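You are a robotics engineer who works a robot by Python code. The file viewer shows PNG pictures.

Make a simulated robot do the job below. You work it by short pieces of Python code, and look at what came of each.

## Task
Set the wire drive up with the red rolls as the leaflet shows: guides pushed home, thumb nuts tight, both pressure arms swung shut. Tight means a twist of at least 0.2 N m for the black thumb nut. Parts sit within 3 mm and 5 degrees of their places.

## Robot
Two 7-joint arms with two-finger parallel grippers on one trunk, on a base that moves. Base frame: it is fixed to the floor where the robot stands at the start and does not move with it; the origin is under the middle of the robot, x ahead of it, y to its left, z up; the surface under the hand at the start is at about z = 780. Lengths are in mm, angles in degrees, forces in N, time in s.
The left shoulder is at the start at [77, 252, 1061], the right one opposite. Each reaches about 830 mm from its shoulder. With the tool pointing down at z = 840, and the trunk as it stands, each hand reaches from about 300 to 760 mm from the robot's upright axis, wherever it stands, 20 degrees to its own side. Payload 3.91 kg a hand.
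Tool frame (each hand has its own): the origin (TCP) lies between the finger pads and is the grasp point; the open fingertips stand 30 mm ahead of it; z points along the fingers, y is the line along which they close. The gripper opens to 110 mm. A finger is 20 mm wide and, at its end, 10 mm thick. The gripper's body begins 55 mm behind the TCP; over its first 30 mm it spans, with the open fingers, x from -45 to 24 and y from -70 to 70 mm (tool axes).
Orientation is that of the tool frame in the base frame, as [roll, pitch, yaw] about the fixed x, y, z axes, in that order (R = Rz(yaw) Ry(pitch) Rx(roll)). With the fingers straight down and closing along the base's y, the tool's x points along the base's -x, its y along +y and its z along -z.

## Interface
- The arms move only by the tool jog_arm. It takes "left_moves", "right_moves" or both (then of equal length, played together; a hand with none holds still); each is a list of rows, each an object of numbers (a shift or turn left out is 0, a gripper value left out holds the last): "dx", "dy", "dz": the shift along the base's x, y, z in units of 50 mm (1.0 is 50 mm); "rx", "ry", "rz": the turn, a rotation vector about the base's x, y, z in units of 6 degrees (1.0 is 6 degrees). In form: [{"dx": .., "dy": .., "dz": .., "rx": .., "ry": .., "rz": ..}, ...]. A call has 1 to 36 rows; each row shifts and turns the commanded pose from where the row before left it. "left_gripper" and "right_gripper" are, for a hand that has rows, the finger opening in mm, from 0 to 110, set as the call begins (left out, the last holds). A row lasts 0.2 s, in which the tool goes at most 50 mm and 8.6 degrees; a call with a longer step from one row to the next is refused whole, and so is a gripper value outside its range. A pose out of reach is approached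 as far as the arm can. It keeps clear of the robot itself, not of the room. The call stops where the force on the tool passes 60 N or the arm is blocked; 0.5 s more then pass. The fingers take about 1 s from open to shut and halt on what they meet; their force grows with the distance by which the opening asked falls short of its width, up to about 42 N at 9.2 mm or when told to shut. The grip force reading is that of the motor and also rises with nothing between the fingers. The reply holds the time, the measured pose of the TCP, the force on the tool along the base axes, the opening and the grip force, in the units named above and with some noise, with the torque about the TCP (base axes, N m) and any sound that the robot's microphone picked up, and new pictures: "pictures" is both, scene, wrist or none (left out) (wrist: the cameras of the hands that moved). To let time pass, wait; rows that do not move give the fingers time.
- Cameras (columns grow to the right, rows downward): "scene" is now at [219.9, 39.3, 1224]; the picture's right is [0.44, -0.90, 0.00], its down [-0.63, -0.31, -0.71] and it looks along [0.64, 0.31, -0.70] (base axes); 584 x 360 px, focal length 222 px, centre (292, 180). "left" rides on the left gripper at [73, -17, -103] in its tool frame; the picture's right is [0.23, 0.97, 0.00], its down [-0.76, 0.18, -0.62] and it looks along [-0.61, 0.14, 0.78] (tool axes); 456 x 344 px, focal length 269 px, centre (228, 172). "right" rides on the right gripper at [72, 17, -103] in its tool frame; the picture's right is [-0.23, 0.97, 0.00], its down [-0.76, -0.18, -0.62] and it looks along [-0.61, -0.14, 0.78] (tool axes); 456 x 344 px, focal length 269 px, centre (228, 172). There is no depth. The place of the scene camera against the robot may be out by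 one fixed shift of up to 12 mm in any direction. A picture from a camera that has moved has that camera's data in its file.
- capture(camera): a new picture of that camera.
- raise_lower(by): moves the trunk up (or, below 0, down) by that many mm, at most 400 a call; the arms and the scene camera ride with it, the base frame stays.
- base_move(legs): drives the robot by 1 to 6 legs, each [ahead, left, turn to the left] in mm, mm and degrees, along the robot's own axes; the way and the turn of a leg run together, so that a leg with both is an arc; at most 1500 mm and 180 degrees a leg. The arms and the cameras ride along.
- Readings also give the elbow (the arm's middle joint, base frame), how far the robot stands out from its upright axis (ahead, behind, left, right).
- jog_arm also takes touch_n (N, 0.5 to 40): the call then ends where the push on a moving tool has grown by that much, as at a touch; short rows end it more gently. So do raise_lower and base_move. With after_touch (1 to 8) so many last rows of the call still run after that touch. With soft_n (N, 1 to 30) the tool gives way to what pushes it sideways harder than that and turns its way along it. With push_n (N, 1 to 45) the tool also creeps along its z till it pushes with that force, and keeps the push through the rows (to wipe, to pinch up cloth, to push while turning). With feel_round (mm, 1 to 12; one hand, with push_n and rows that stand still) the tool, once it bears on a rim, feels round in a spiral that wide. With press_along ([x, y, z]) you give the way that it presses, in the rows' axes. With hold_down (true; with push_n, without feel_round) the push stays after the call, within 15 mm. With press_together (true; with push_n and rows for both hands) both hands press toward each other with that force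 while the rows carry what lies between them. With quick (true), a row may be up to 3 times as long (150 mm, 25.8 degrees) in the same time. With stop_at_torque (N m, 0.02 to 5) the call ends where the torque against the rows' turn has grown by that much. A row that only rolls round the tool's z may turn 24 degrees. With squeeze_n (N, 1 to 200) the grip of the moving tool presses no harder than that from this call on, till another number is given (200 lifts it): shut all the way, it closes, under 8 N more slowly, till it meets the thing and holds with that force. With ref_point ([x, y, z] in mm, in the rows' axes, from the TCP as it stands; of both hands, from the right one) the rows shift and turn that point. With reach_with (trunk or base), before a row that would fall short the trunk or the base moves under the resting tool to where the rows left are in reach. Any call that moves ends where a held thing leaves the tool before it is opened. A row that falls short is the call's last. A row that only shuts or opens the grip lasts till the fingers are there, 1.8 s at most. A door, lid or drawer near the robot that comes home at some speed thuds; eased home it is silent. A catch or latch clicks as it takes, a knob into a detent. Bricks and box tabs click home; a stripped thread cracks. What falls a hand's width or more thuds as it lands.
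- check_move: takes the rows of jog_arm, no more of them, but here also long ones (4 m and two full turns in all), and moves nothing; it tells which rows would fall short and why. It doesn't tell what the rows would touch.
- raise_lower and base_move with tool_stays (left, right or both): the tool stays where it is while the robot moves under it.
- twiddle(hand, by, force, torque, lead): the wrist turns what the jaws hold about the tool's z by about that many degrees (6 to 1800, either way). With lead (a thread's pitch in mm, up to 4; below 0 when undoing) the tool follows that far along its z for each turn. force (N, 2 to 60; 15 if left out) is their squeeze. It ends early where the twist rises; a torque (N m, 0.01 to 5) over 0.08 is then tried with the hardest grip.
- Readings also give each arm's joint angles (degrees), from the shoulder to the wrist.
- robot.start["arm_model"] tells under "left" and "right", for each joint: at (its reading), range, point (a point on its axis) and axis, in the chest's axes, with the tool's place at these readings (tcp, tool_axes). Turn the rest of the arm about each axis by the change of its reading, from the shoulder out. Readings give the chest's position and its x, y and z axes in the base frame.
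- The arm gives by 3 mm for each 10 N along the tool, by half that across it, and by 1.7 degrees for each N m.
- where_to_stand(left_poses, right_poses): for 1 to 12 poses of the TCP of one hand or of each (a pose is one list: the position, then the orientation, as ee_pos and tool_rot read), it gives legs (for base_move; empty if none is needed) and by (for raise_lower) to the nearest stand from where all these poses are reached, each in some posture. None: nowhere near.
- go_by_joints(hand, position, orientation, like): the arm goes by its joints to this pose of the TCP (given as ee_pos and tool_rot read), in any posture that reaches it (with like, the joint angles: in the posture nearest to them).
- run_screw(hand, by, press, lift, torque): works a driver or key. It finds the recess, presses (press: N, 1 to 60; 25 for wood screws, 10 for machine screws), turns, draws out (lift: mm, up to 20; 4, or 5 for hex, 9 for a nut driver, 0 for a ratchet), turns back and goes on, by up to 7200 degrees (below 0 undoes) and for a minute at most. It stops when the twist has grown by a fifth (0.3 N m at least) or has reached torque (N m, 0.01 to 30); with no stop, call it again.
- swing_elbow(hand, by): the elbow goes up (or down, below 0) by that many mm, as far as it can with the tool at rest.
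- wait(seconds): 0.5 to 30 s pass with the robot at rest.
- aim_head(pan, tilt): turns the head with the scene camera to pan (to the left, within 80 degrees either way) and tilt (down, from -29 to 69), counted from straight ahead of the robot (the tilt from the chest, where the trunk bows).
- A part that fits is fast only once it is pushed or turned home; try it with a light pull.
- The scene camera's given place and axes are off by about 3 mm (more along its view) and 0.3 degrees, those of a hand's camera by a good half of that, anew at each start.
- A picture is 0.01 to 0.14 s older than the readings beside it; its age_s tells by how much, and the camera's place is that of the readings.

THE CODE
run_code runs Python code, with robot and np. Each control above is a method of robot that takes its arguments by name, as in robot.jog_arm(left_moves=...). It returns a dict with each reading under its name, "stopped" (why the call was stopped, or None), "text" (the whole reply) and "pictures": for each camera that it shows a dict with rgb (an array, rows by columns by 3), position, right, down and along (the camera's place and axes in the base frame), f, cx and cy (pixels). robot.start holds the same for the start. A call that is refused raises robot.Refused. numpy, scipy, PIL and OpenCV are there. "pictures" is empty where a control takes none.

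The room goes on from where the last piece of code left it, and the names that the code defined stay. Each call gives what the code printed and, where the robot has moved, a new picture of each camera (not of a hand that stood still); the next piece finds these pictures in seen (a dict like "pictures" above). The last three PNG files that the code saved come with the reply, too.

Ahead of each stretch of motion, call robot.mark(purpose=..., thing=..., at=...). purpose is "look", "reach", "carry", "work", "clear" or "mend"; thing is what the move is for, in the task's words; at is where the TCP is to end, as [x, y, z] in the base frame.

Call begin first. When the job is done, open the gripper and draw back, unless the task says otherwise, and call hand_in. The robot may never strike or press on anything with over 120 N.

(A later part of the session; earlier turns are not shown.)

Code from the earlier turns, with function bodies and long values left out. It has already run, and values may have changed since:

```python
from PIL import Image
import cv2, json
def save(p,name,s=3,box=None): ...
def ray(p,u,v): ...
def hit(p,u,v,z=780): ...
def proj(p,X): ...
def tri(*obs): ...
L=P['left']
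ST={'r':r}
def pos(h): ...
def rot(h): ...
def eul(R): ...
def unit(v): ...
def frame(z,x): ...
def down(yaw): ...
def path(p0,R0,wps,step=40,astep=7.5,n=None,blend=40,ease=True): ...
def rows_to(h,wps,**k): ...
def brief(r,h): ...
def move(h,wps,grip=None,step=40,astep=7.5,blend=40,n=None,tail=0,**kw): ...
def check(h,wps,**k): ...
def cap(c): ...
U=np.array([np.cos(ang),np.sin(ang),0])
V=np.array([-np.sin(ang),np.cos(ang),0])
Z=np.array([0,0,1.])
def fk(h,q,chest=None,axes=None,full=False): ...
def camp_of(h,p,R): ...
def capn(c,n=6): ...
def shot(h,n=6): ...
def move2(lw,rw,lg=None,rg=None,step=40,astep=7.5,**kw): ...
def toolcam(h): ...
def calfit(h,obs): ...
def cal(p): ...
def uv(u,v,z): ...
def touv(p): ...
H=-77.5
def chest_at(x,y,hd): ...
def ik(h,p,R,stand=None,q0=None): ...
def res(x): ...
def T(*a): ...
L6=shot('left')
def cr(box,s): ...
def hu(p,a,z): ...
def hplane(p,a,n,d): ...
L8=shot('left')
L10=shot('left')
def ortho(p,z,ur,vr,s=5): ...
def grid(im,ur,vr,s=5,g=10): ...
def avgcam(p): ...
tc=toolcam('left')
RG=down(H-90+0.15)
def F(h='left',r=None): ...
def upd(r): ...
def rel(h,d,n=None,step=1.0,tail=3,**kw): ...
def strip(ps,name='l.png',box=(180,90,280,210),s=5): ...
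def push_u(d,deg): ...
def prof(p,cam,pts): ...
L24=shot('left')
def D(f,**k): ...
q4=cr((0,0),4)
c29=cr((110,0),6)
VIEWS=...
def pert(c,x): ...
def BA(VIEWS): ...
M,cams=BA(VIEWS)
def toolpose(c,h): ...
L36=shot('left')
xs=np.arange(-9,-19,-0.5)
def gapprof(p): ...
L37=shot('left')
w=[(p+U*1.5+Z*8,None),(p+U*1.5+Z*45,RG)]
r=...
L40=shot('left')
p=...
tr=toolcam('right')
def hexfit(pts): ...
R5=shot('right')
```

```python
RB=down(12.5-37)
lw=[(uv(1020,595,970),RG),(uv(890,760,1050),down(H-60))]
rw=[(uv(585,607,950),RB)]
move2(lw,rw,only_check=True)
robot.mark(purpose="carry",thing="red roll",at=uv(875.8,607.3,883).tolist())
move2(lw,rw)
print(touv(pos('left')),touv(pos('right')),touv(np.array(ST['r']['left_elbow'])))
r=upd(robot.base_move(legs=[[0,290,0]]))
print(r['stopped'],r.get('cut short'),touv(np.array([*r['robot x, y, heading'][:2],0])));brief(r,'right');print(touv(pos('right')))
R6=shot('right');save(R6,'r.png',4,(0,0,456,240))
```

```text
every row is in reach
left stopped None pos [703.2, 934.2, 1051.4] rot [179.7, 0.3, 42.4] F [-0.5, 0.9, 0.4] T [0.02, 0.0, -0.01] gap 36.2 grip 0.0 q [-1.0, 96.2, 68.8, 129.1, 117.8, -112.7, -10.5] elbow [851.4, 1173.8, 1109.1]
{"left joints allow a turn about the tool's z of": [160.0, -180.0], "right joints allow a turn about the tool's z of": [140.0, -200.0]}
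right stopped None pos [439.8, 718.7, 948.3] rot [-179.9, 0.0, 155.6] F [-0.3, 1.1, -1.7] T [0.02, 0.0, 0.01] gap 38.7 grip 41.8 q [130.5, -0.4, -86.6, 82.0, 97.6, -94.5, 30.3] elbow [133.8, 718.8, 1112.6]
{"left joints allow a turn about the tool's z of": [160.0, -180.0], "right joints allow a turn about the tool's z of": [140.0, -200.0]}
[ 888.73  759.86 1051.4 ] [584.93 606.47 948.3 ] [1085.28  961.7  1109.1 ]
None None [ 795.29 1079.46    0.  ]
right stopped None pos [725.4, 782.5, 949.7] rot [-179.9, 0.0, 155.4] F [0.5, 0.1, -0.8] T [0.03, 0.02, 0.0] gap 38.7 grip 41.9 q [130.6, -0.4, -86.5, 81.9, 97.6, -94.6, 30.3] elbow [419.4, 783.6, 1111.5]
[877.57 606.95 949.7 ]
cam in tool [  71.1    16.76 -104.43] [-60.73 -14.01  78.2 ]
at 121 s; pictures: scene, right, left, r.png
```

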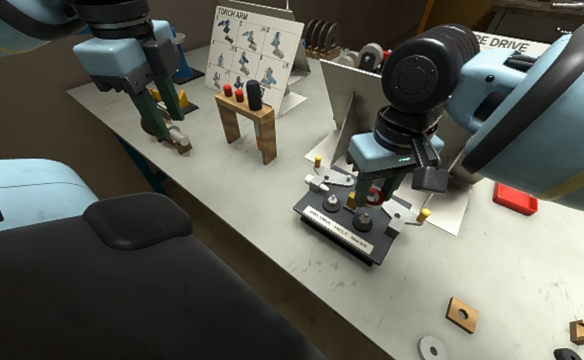

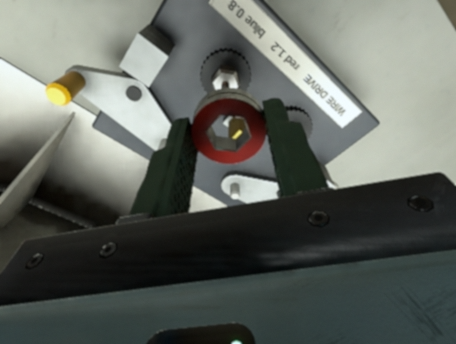

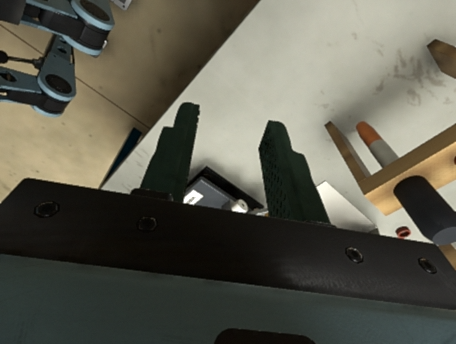

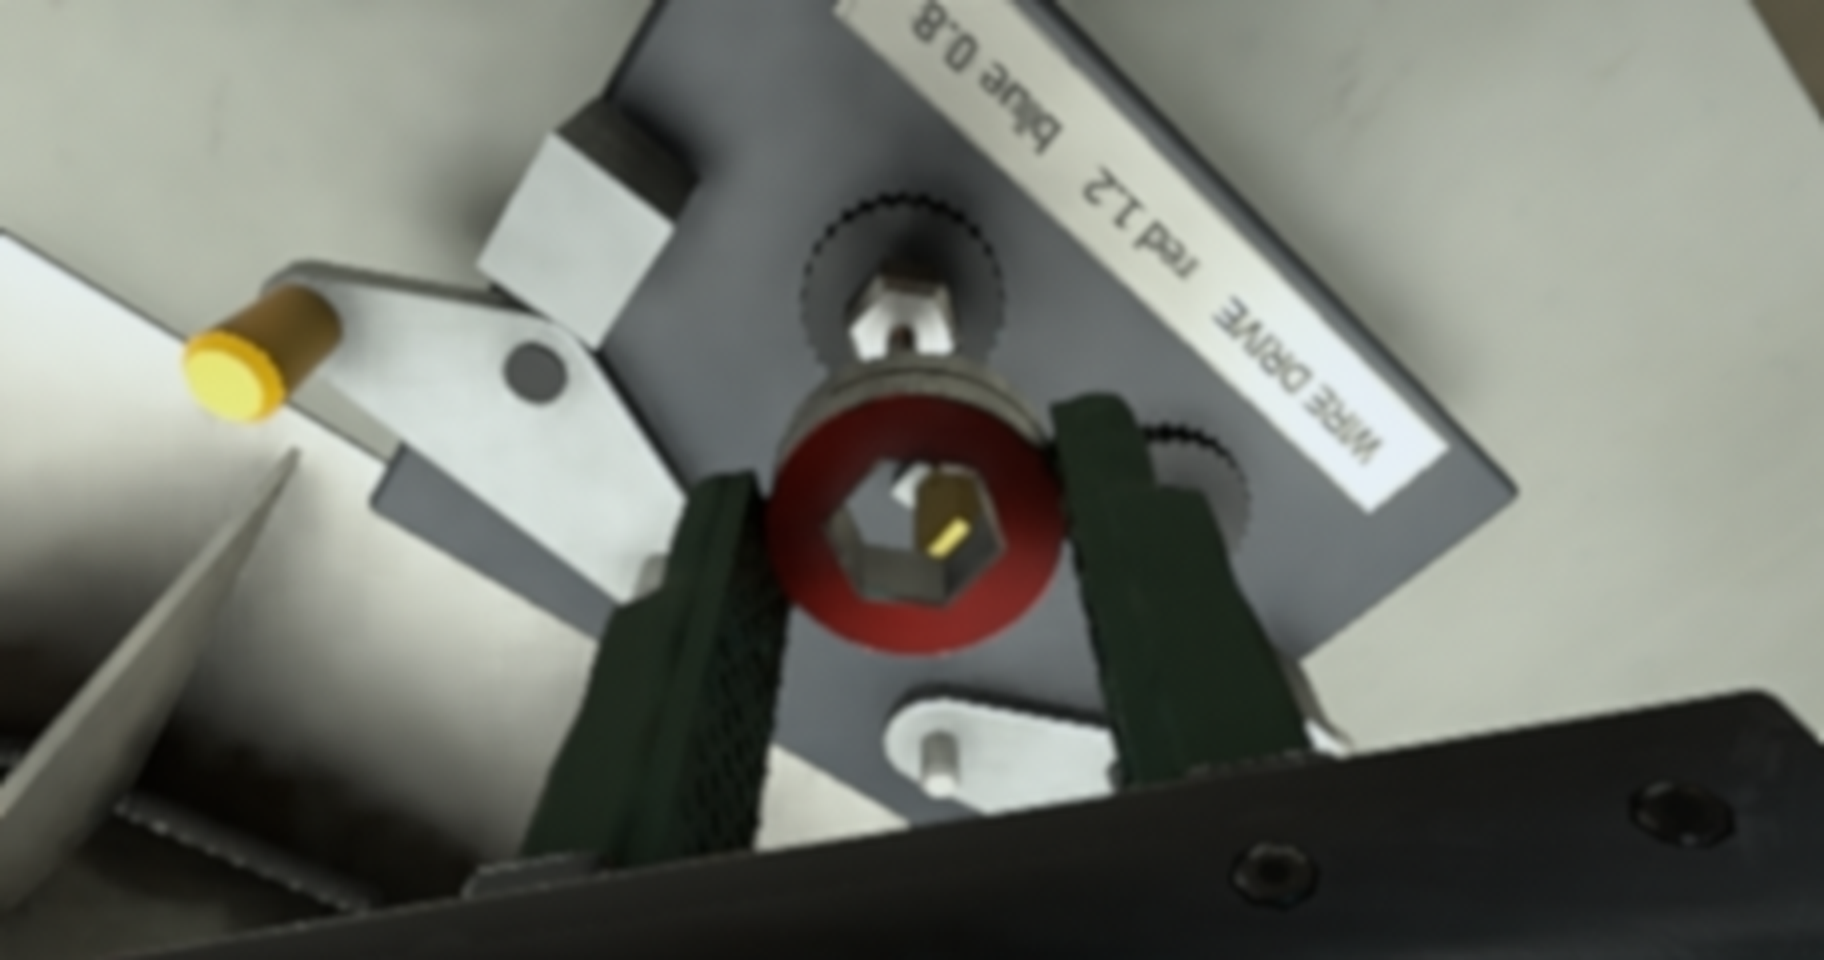

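```python
for i in (0,1):
    for n in ('hex1a','hex1b','sockA','sockB','sockH','stud1'): VIEWS[i][1].pop(n,None)
VIEWS[5][1].update(D(q4,piv2=(1625,333),knob2=(1546,443)))
VIEWS[2][1].update(D(q4,outD=(1044,498),hex2b=(990,234),hex2c=(885,272)))
VIEWS[3][1].update(D(q4,knob1=(1303,376)))
VIEWS.append((L40,D(q4,labO_hi=(528,464),labI_hi=(635,486),inletC=(979,516),foot1=(1486,340),knob1=(1270,473))))
VIEWS.append((R6,D(q4,labO_hi=(1449,446),labI_hi=(1369,514),labI_low=(832,10),outB=(553,133),outA=(676,225),outC=(476,264),outD=(596,350),foot2=(298,450),pin1=(938,783),piv2=(535,373),knob2=(222,383),hex2b=(847,322),hex2a=(957,335))))
M,cams=BA(VIEWS)
for n,x in M.items():print(n,touv(x).round(1))
tp,tR=toolpose(cams[-1],'right');print(touv(tp),eul(tR))
def circ(c,r,n=48,a0=0):
    t=np.radians(a0)+np.linspace(0,2*np.pi,n+1);return c+r*(np.cos(t)[:,None]*U+np.sin(t)[:,None]*V)
def overlay(p,c,curves,box,s,name='o.png',gain=1):
    im=Image.fromarray(np.clip(p['rgb'].astype(float)*gain,0,255).astype(np.uint8)).crop(box);im=np.array(im.resize((im.width*s,im.height*s),Image.LANCZOS))
    for k in curves:
        q=(proj(c,k)-box[:2])*s
        cv2.polylines(im,[np.round(q*16).astype(np.int32)],False,(0,255,0),1,cv2.LINE_AA,4)
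    if name: Image.fromarray(im).save(name)
    return im
def shaft(u,v=607.3): return [circ(uv(u,v,848),20),circ(uv(u,v,860),11.4,6,30),circ(uv(u,v,871),2.5)]
i1=overlay(R6,cams[-1],shaft(875.8),(190,35,265,110),10,None,1.4)
i2=overlay(L24,cams[2],shaft(875.8),(195,10,270,85),10,None,1.4)
Image.fromarray(np.hstack([i1,i2])).save('o.png')
```

```text
rms 1.628509022963933
[[-0.06 -0.48  0.08  0.05  0.   -0.14]
 [-0.7  -0.21  0.51 -0.02 -0.1   0.02]
 [ 1.15 -0.6   0.48 -0.08  0.11  0.16]
 [ 0.03  0.56  0.1   0.03 -0.08 -0.02]
 [ 0.41 -0.55 -0.84  0.12 -0.02  0.05]
 [-0.16  0.21 -0.25  0.16  0.12  0.05]
 [-0.58  0.36  0.18 -0.06  0.03 -0.02]
 [ 0.17  0.8  -0.42 -0.05 -0.08 -0.01]]
foot1 [1038.   454.   781.9]
foot2 [786.7 453.3 782.3]
hex2a [879.7 617.  873.2]
hex2b [869.7 592.5 833.7]
inletC [1011.7  574.5  868.4]
knob1 [1033.   532.1  874. ]
knob2 [788.7 534.  880.6]
labI_hi [987.1 636.8 839.4]
labI_low [836.  636.3 839.4]
labO_hi [986.9 657.3 839.3]
labO_low [835.9 656.9 839.4]
lab_r [915.2 646.4 839.4]
outA [833.8 599.9 868.2]
outB [811.6 598.9 867.2]
outC [811.5 573.  868.3]
outD [834.2 573.2 868.5]
pin1 [952.2 528.1 862.7]
pin2 [871.7 527.6 862.3]
piv1 [996.5 553.9 851.4]
piv2 [827.6 552.2 850. ]
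plateLow [813.7 660.2 838.6]
sockC [898.9 575.9 850.2]
sockD [898.3 597.4 847.6]
[878.23 607.76 949.24] [-179.95049895039594, 0.1050590267203847, 155.39699219101817]
at 121 s; pictures: o.png
```

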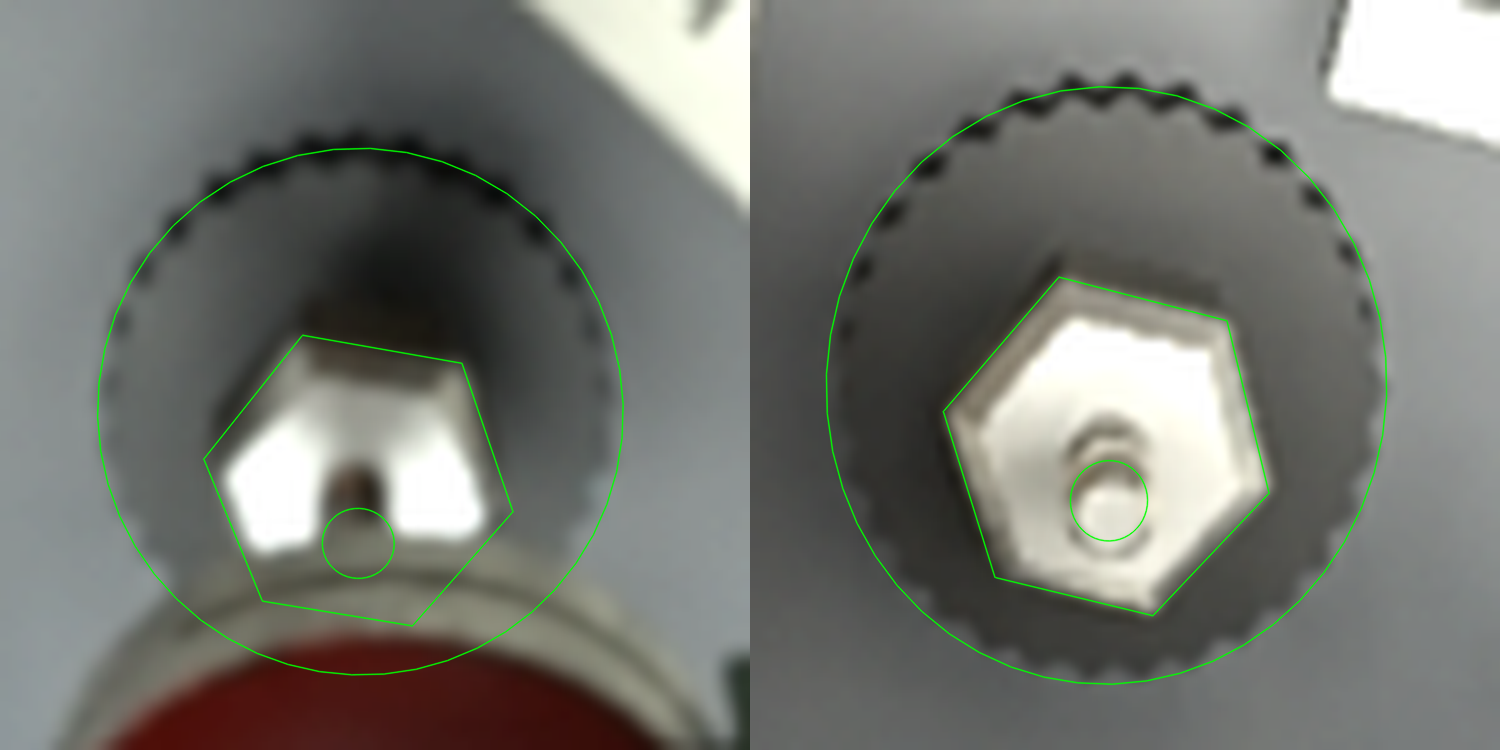

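```python
for _,d in VIEWS:
    for n in('hex2a','hex2b','hex2c'): d.pop(n,None)
p=pos('right');d=-U*2.7-V*0.15
move('right',[(p+d-Z*20,None),(p+d-Z*50,None)],step=12,blend=10)
R7=shot('right')
r=rel('right',-Z*21,step=1.2,tail=0,touch_n=5)
R8=shot('right')
strip([R7,R8],name='r.png',box=(180,70,280,180),s=8)
```

```text
right stopped None pos [722.2, 782.2, 899.0] rot [-179.9, 0.0, 155.4] F [0.2, 0.8, -1.5] T [-0.01, -0.02, 0.0] gap 38.7 grip 41.6 q [125.8, 0.5, -89.4, 84.2, 93.3, -91.1, 31.1] elbow [415.3, 779.3, 1082.1]
{"right joints allow a turn about the tool's z of": [140.0, -200.0]}
cam in tool [  71.42   17.93 -104.73] [-60.59 -14.04  78.3 ]
right stopped stopped in row 18 (right hand): the force on the tool changed by as much as was asked; the commanded pose now lies on the row's line, as far along as the tool got pos [723.7, 782.7, 882.4] rot [-179.9, 0.0, 155.4] F [-1.1, 0.3, 0.6] T [0.02, 0.0, 0.0] gap 38.7 grip 42.2 q [124.2, 0.4, -90.3, 84.1, 91.8, -90.0, 31.0] elbow [414.8, 776.6, 1071.5]
{"right joints allow a turn about the tool's z of": [140.0, -200.0], 'stopped in row 18 (right hand)': "the force on the tool changed by as much as was asked; the commanded pose now lies on the row's line, as far along as the tool got"}
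tcp [875.95 607.51 882.4 ] Fuv [-1.01  0.53  0.6 ] Tuv [ 0.02 -0.    0.  ]
cam in tool [  71.32   15.55 -104.53] [-60.58 -14.35  78.26]
at 127 s; pictures: scene, right, r.png
```

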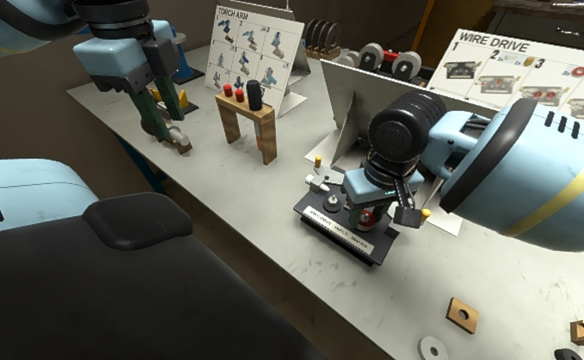

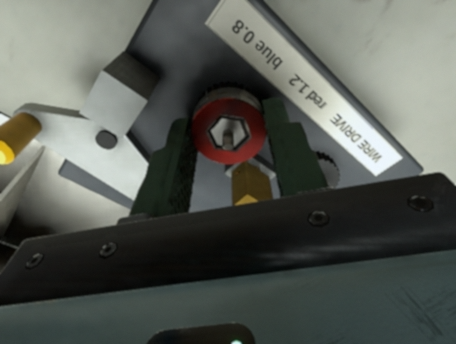

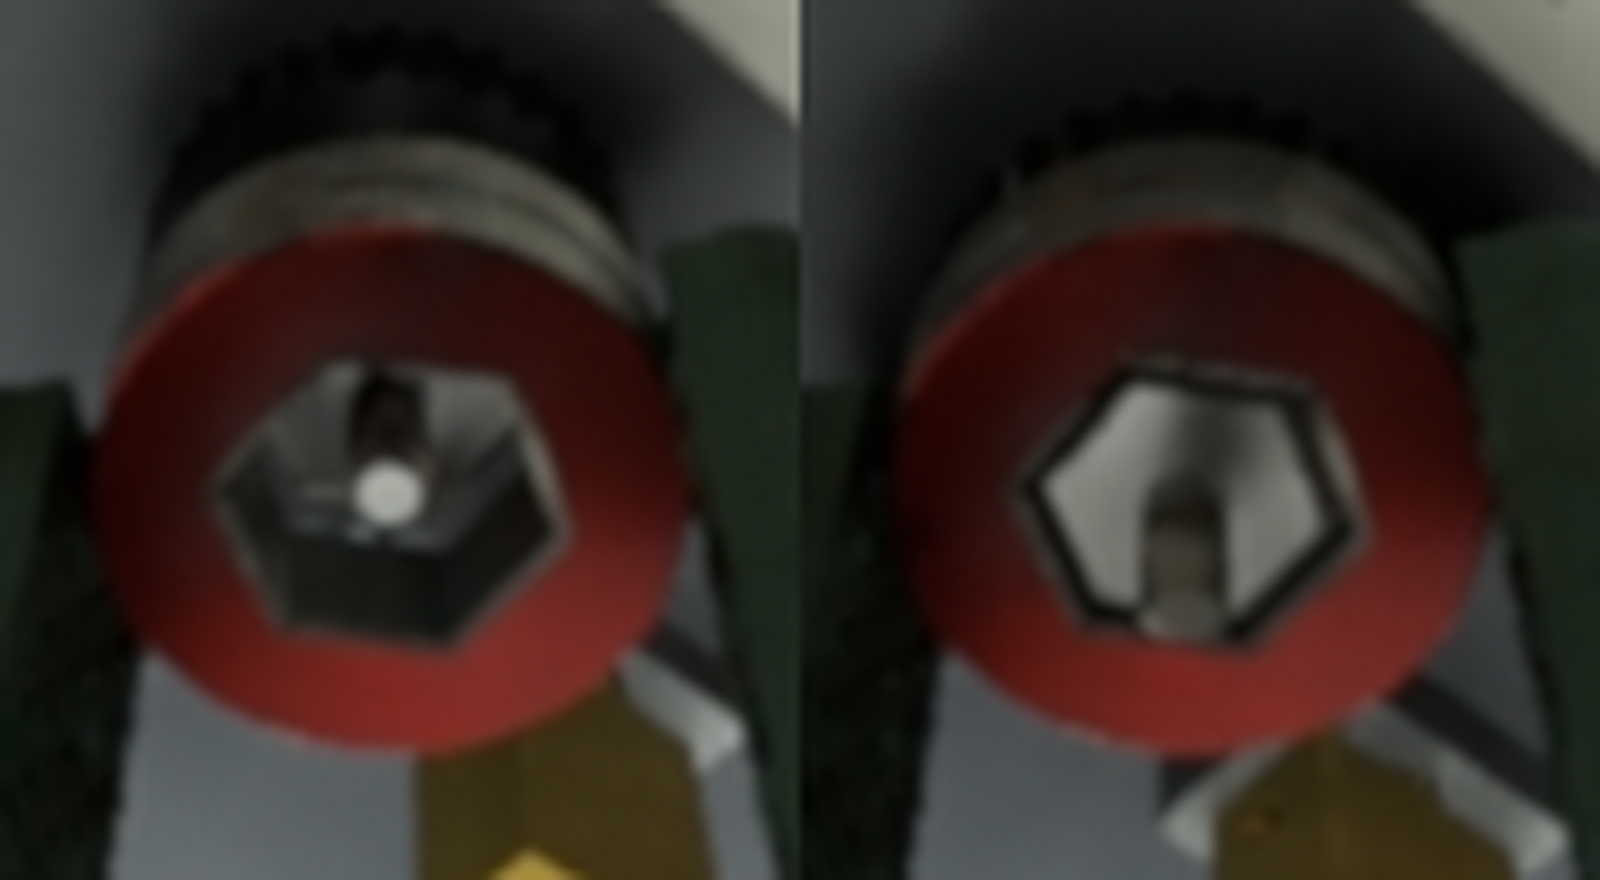

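```python
def redhex(p,c,z,ctr,R=30,s=10):
    ur=(ctr[0]-R,ctr[0]+R);vr=(ctr[1]-R,ctr[1]+R)
    im=ortho(dict(c,rgb=p['rgb']),z,ur,vr,s).astype(float)
    red=(im[...,0]-im[...,1])/(im.sum(2)+30)
    m=(red>0.5*np.percentile(red,85)).astype(np.uint8)
    cs,hh=cv2.findContours(m,cv2.RETR_CCOMP,cv2.CHAIN_APPROX_NONE)
    cs=sorted(cs,key=cv2.contourArea)[::-1]
    f=lambda k:np.column_stack([ur[1]-k[:,0,0]/s,vr[0]+k[:,0,1]/s])
    o_=f(cs[0]);(ex,ey),ax,_=cv2.fitEllipse(o_.astype(np.float32))
    h_=f(cs[1]);hc=h_.mean(0);d=h_-hc;r_=np.linalg.norm(d,axis=1);th=np.arctan2(d[:,1],d[:,0])
    a=np.degrees(np.angle(np.mean((r_-r_.mean())*np.exp(6j*th)))/6)
    print('outer',round(ex,1),round(ey,1),np.round(ax,1),'hole',hc.round(1),'r',r_.mean().round(1),'corner angle',round(a,1))
    return np.array([ex,ey]),a
for p in (L6,L8,L10): redhex(p,avgcam(p),792,(451,387))
redhex(L,L,792,(451,387))
redhex(R8,avgcam(R8),861.4,(876,607))
```

```text
outer 446.9 385.6 [39.6 40. ] hole [445.8 384.6] r 11.4 corner angle 19.0
outer 447.5 385.5 [38.8 41.1] hole [445.7 384.1] r 11.1 corner angle 19.4
outer 447.9 385.8 [39.6 40. ] hole [446.6 384.5] r 11.4 corner angle 19.3
outer 449.2 387.9 [40.7 42.5] hole [450.1 388.5] r 9.7 corner angle 17.4
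outer 875.7 606.4 [39.5 40.7] hole [875.1 607. ] r 11.5 corner angle 26.7
at 127 s; pictures: none, as the robot has not moved
```

```python
robot.mark(purpose="clear",thing="red roll",at=uv(876,607,935).tolist())
p=pos('right');RA=down(12.5-7)
r=upd(robot.jog_arm(right_moves=[{'dx':0}]*2+rows_to('right',[(p+Z*48,None)],step=20),right_gripper=48));brief(r,'right')
R9=shot('right');save(R9,'r0.png',4,(0,0,456,240))
robot.mark(purpose="reach",thing="red roll",at=uv(447.5,385.8,812.5).tolist())
w=[(uv(850,603,950),None),(uv(620,565,950),down(12.5-20)),(uv(447.5,385.8,865),RA)]
check('right',w+[(uv(447.5,385.8,812),RA)])
move('right',w,grip=64,blend=25,tail=1);F('right')
R10=shot('right');save(R10,'r.png',4,(0,0,456,240))
cA,aA=redhex(R10,cal(R10),792,(447.5,385.8))
```

```text
right stopped None pos [724.4, 782.7, 930.7] rot [-179.9, 0.0, 155.4] F [0.4, 0.3, -0.4] T [-0.01, 0.03, 0.03] gap 47.7 grip 0.0 q [127.8, 0.2, -86.4, 83.2, 94.9, -94.3, 30.8] elbow [416.5, 779.6, 1095.7]
{"right joints allow a turn about the tool's z of": [140.0, -200.0]}
cam in tool [  71.26   17.34 -105.03] [-60.62 -14.21  78.24]
every row is in reach
right stopped None pos [352.1, 474.6, 865.3] rot [179.9, -0.1, -174.7] F [0.7, -0.4, -0.3] T [0.0, -0.01, 0.0] gap 63.9 grip 0.0 q [120.1, 27.7, -85.7, 38.4, 86.3, -90.7, -71.9] elbow [256.1, 770.1, 1052.4]
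{"right joints allow a turn about the tool's z of": [240.0, -100.0]}
tcp [446.48 387.14 865.3 ] Fuv [ 0.6  -0.54 -0.3 ] Tuv [-0.   -0.01  0.  ]
cam in tool [  71.54   15.84 -103.15] [-60.85 -14.17  78.09]
outer 447.5 387.3 [40.  40.2] hole [447.8 387.2] r 10.9 corner angle 17.2
at 132 s; pictures: scene, right, r0.png, r.png
```

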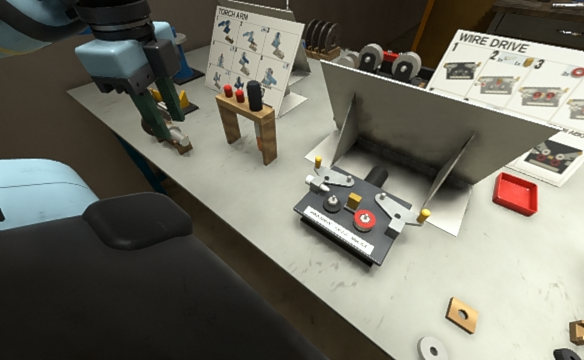

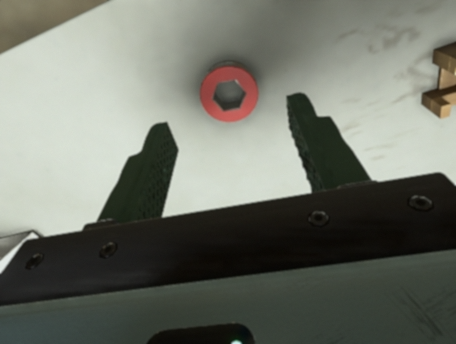

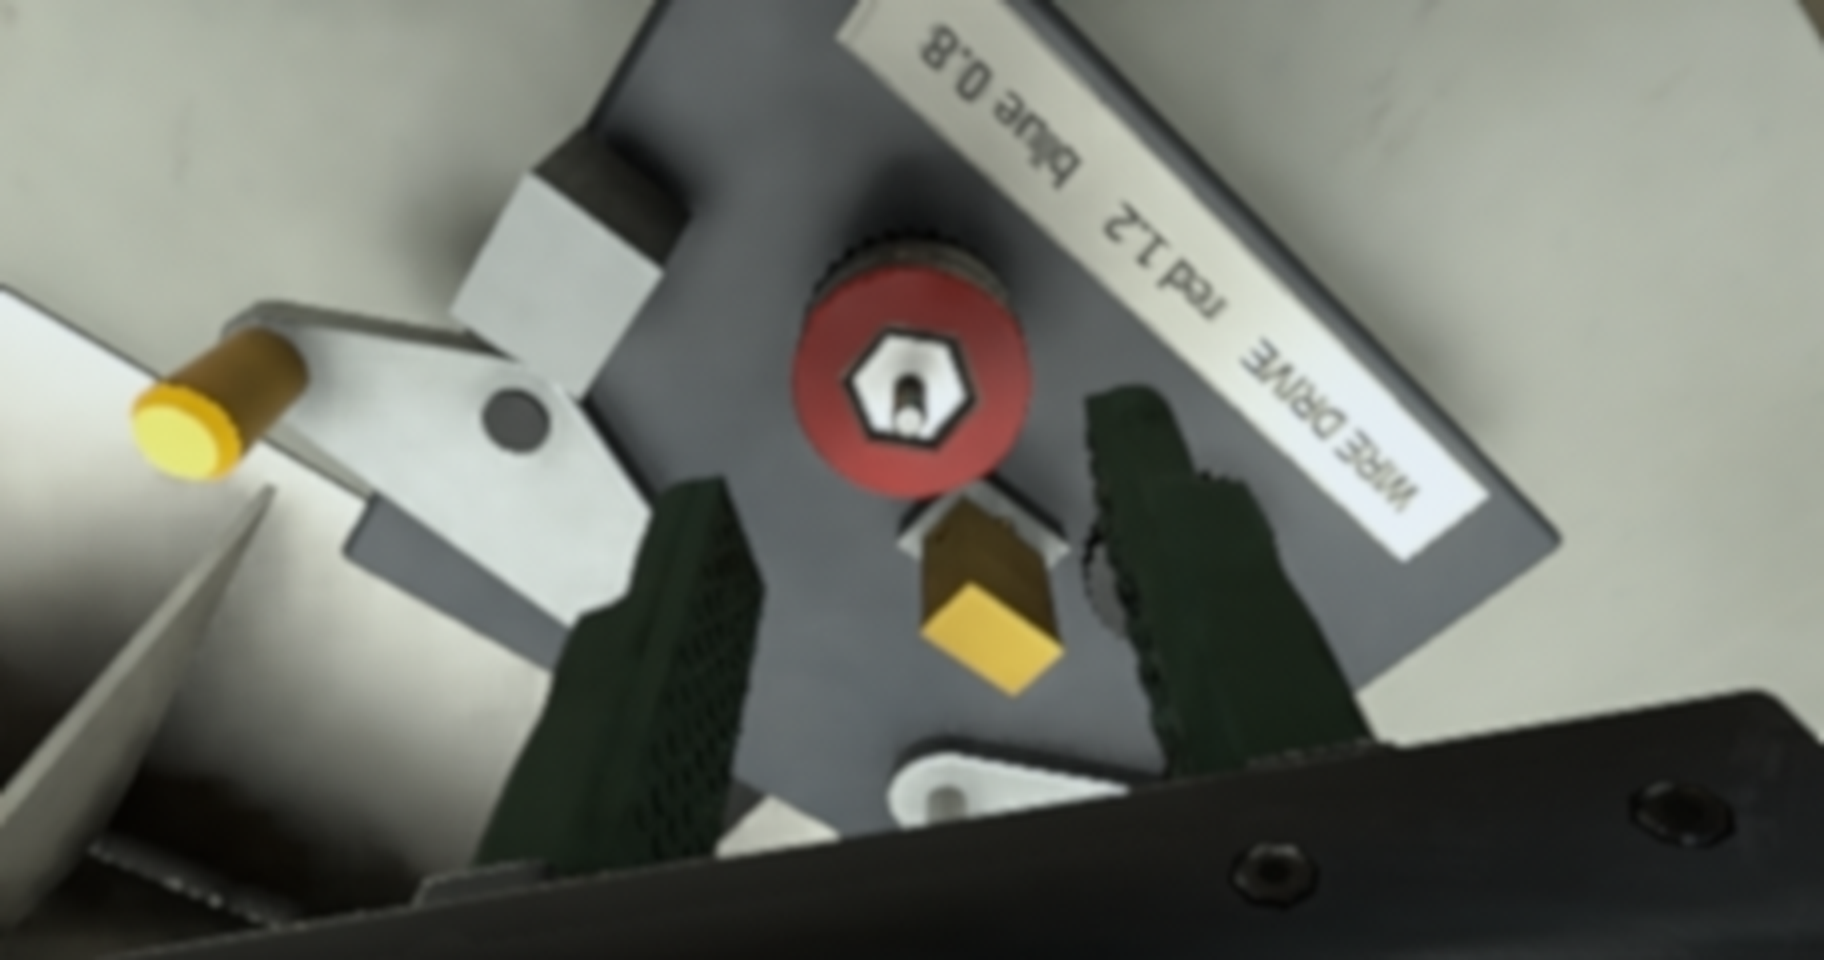

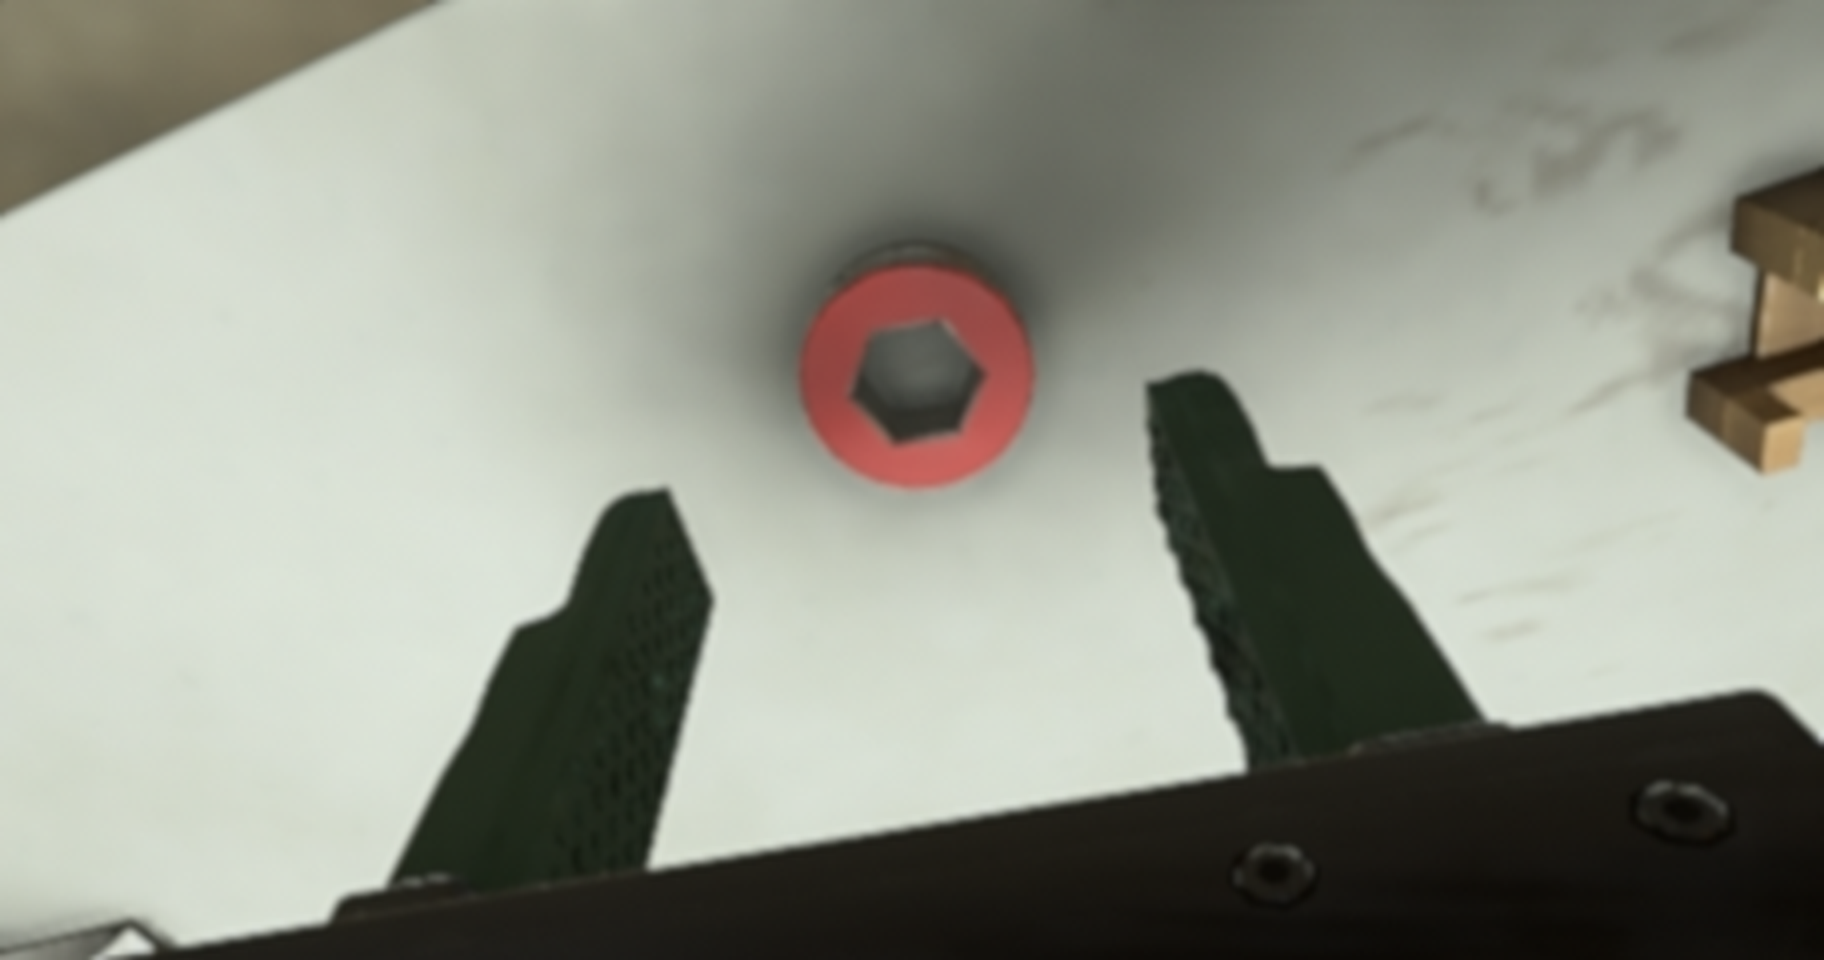

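```python
move('right',[(uv(cA[0],cA[1],813),None)],step=18)
r=upd(robot.jog_arm(right_moves=[{'dx':0}],right_gripper=0));brief(r,'right');F('right')
R11=shot('right');save(R11,'r.png',10,(180,80,280,175))
redhex(R11,cal(R11),pos('right')[2]-21,(447.5,387))
```

```text
right stopped None pos [353.5, 475.0, 813.2] rot [-180.0, -0.1, -174.7] F [0.1, -1.1, 0.2] T [-0.03, 0.05, 0.01] gap 63.9 grip 0.1 q [115.2, 26.5, -84.9, 36.1, 84.7, -86.1, -73.0] elbow [264.2, 768.4, 1028.4]
{"right joints allow a turn about the tool's z of": [240.0, -100.0]}
right stopped None pos [353.4, 474.8, 813.1] rot [-180.0, -0.1, -174.7] F [0.3, -0.8, -0.9] T [-0.02, 0.02, 0.01] gap 38.9 grip 41.6 q [115.2, 26.5, -84.9, 36.2, 84.7, -86.0, -72.9] elbow [264.2, 768.4, 1028.4]
{'left_mean force': [0.03, -0.08, 0.18], 'right_mean force': [-0.12, -0.03, 0.04], "right joints allow a turn about the tool's z of": [240.0, -100.0]}
tcp [447.79 387.06 813.1 ] Fuv [-0.12 -0.    0.04] Tuv [-0.02  0.02  0.01]
cam in tool [  72.     15.1  -105.67] [-60.93 -14.26  78.  ]
outer 448.0 387.0 [39.3 39.6] hole [448.4 387. ] r 11.1 corner angle 20.7
at 135 s; pictures: scene, right, r.png
```

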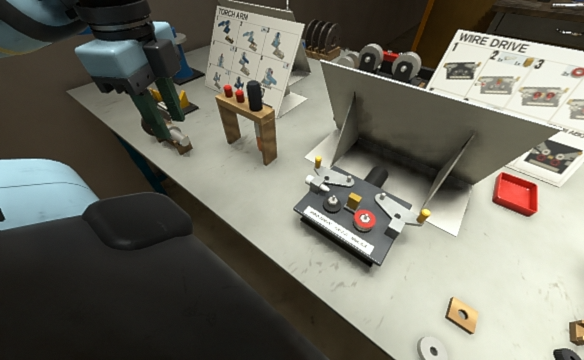

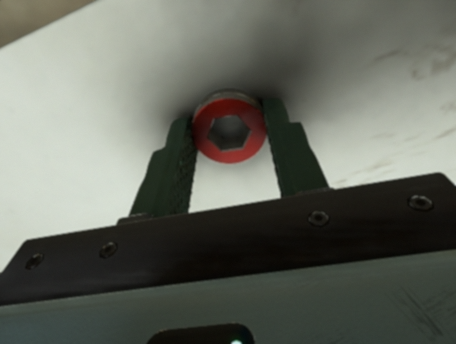

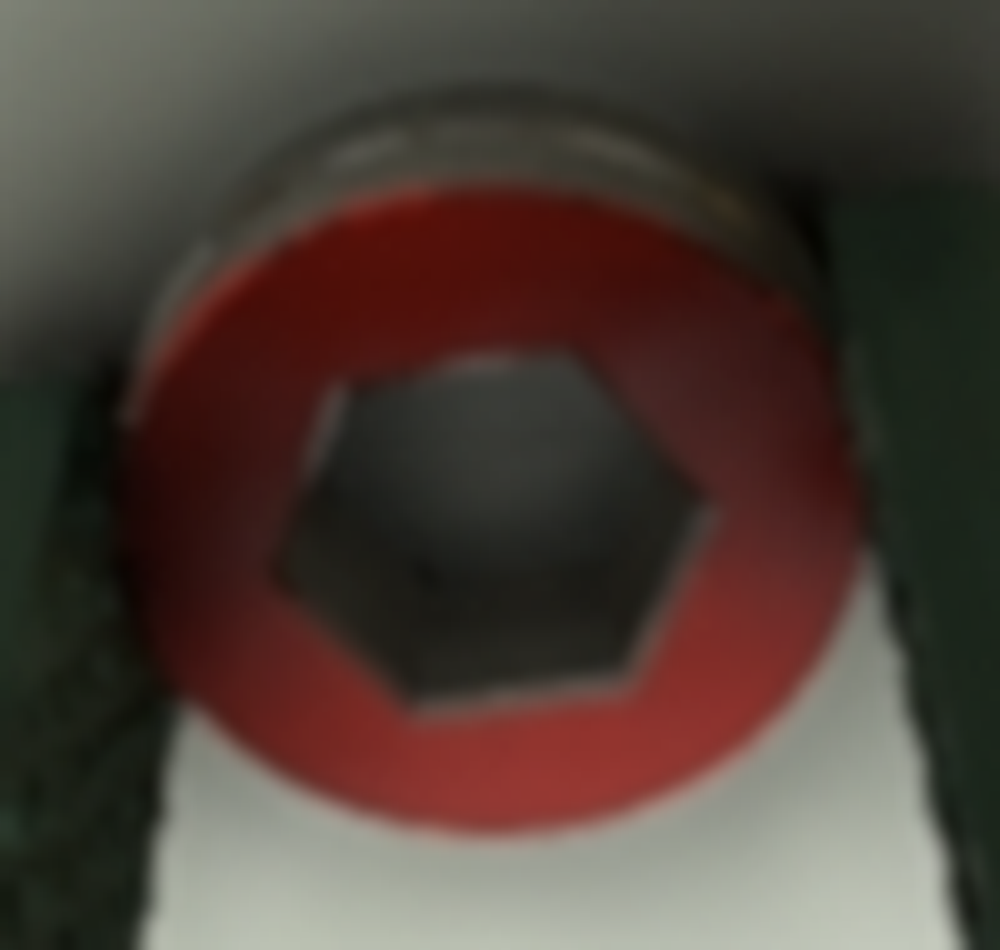

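```python
cq=cr((180,80),10)
hc,ha,_=hexfit([hit(tr,*cq(*q),21.5) for q in [(338,382),(573,343),(722,503),(635,692),(410,722),(268,572)]]);print(hc,ha,_)
phi=(30.5+ha+30)%60-30;print(phi)
RA2=down(12.5+phi)
robot.mark(purpose="carry",thing="red roll",at=uv(947.8,607.3,882).tolist())
w=[(uv(450,390,880),None),(uv(620,570,950),None),(uv(860,607,955),RA2),(uv(947.6,607.4,945),RA2)]
check('right',w+[(uv(947.6,607.4,880),RA2)])
move('right',w,blend=25,tail=1);F('right')
R12=shot('right');save(R12,'r.png',4,(0,0,456,240))
overlay(R12,cal(R12),shaft(947.8),(180,35,280,175),8,'o.png',1.4);
```

```text
[-0.97 -0.25] -26.7 [12.3 12.3 12.5 12.6 12.5 12.2]
3.799999999999997
every row is in reach
right stopped None pos [794.3, 798.4, 945.1] rot [-179.9, 0.1, -163.7] F [0.3, 0.9, -1.1] T [0.02, 0.0, -0.02] gap 38.9 grip 41.6 q [125.5, -13.6, -80.8, 66.4, 89.5, -98.8, -13.4] elbow [491.1, 814.1, 1089.6]
{"right joints allow a turn about the tool's z of": [0.0, -40.0]}
tcp [948.28 607.56 945.1 ] Fuv [ 0.49  0.81 -1.1 ] Tuv [ 0.02 -0.   -0.02]
cam in tool [  72.67   15.39 -105.55] [-60.74 -14.47  78.12]
at 139 s; pictures: scene, right, r.png, o.png
```

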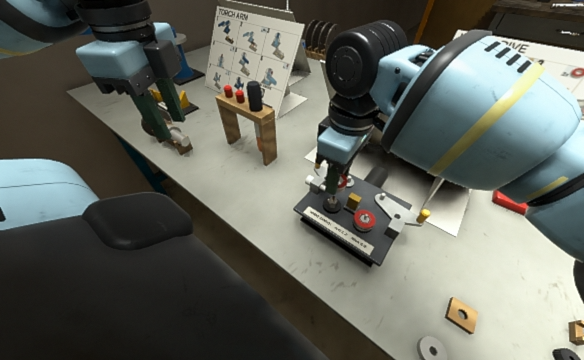

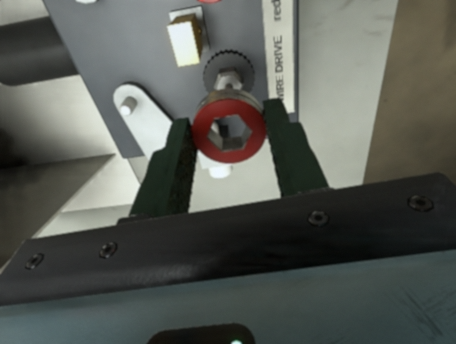

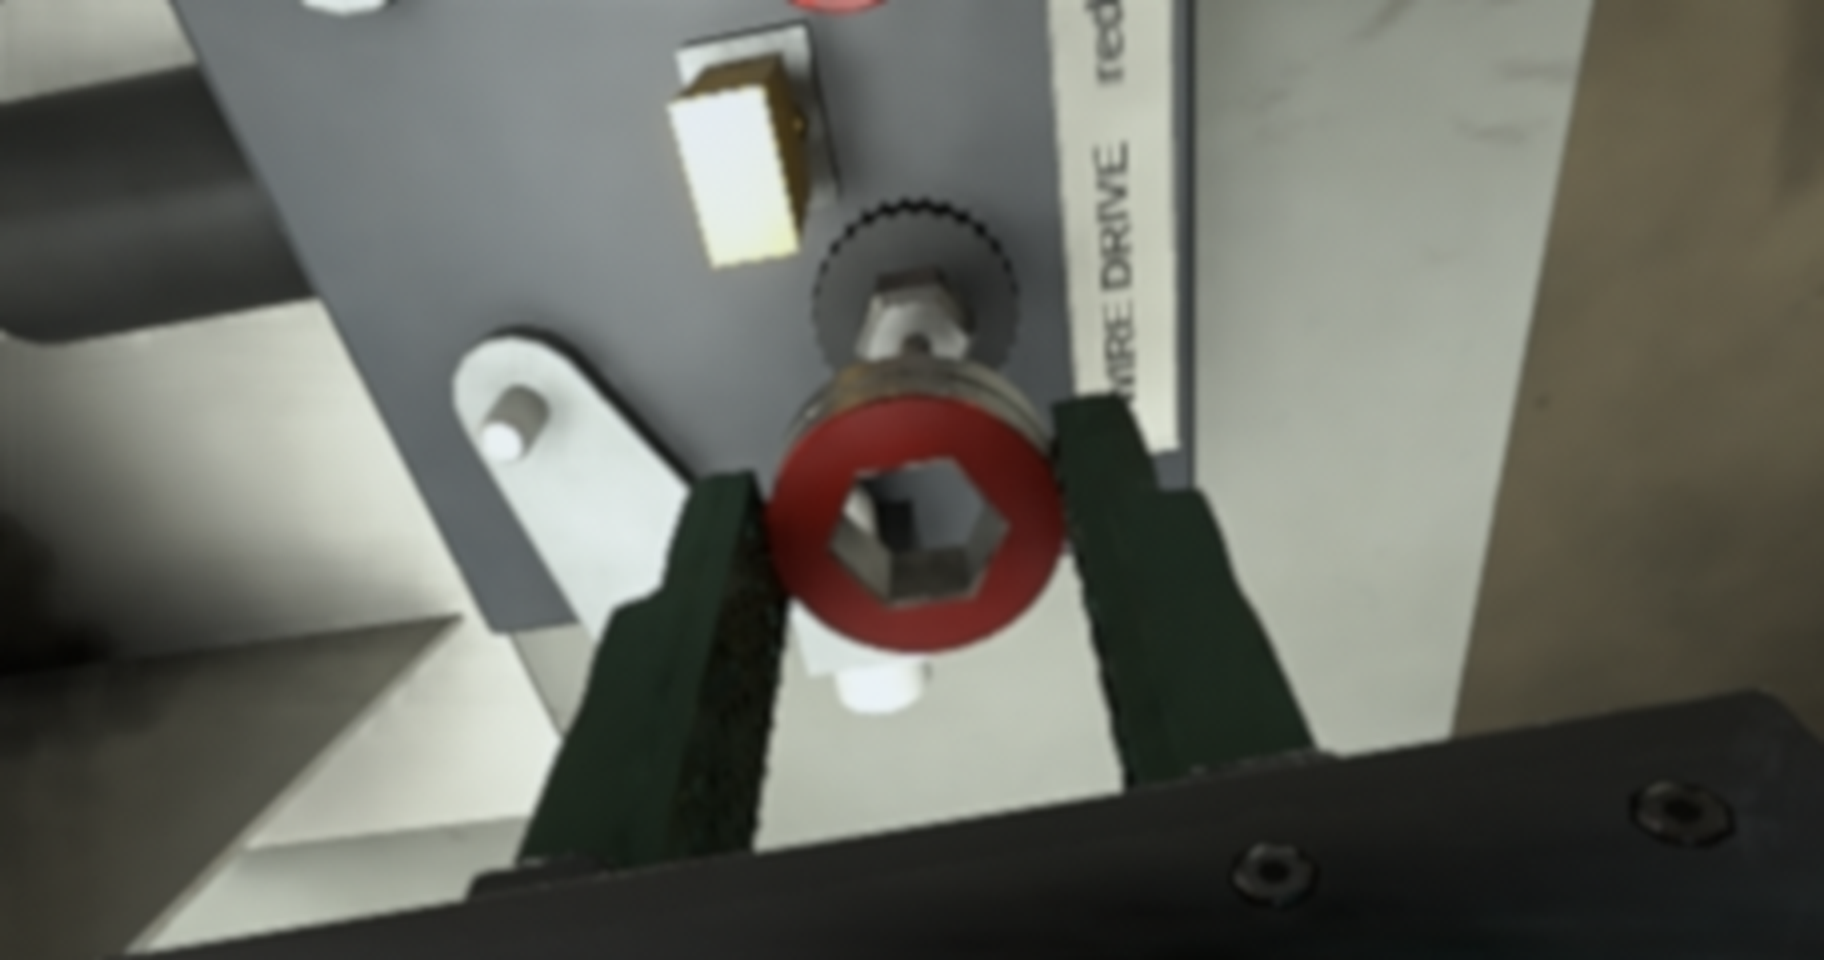

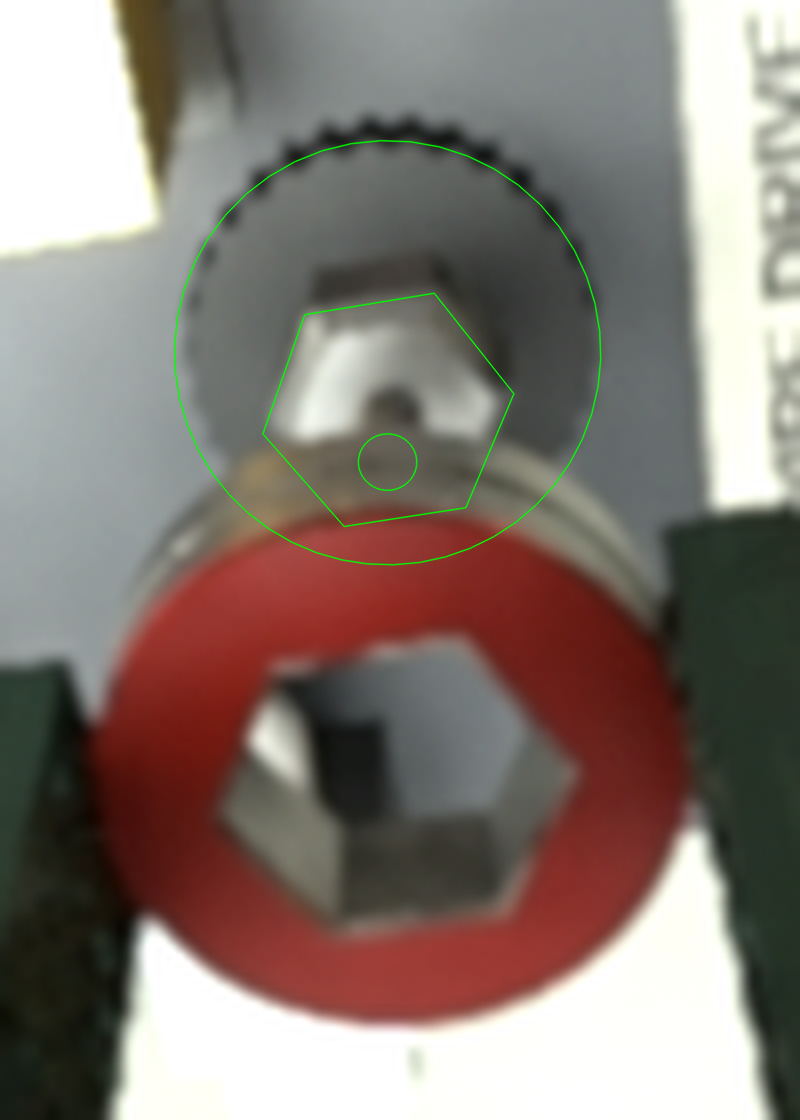

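```python
p=pos('right');d=-U*1.9+V*0.25
move('right',[(p+d-Z*20,None),(p+d-Z*46,None)],step=12,blend=10)
R13=shot('right')
r=rel('right',-Z*21,step=1.2,tail=0,touch_n=5)
R14=shot('right')
strip([R13,R14],name='r.png',box=(180,70,280,180),s=8)
```

```text
right stopped None pos [792.2, 797.7, 898.2] rot [-179.9, 0.1, -163.7] F [-0.6, 0.0, -0.8] T [0.0, 0.03, 0.01] gap 38.9 grip 41.6 q [120.8, -12.5, -83.6, 68.4, 86.1, -95.6, -12.9] elbow [482.1, 810.2, 1060.3]
{"right joints allow a turn about the tool's z of": [180.0, -150.0]}
cam in tool [  73.65   15.26 -103.86] [-60.64 -14.26  78.23]
right stopped stopped in row 17 (right hand): the force on the tool changed by as much as was asked; the commanded pose now lies on the row's line, as far along as the tool got pos [793.1, 797.8, 883.3] rot [-179.9, 0.1, -163.7] F [1.1, 0.3, 0.6] T [0.02, -0.01, -0.01] gap 38.9 grip 42.0 q [119.3, -12.6, -84.4, 68.5, 85.0, -94.5, -12.9] elbow [485.5, 809.0, 1051.2]
{"right joints allow a turn about the tool's z of": [190.0, -150.0], 'stopped in row 17 (right hand)': "the force on the tool changed by as much as was asked; the commanded pose now lies on the row's line, as far along as the tool got"}
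tcp [946.98 607.23 883.3 ] Fuv [1.14 0.05 0.6 ] Tuv [ 0.02 -0.01 -0.01]
cam in tool [  72.64   16.22 -104.86] [-60.71 -14.32  78.16]
at 144 s; pictures: scene, right, r.png
```

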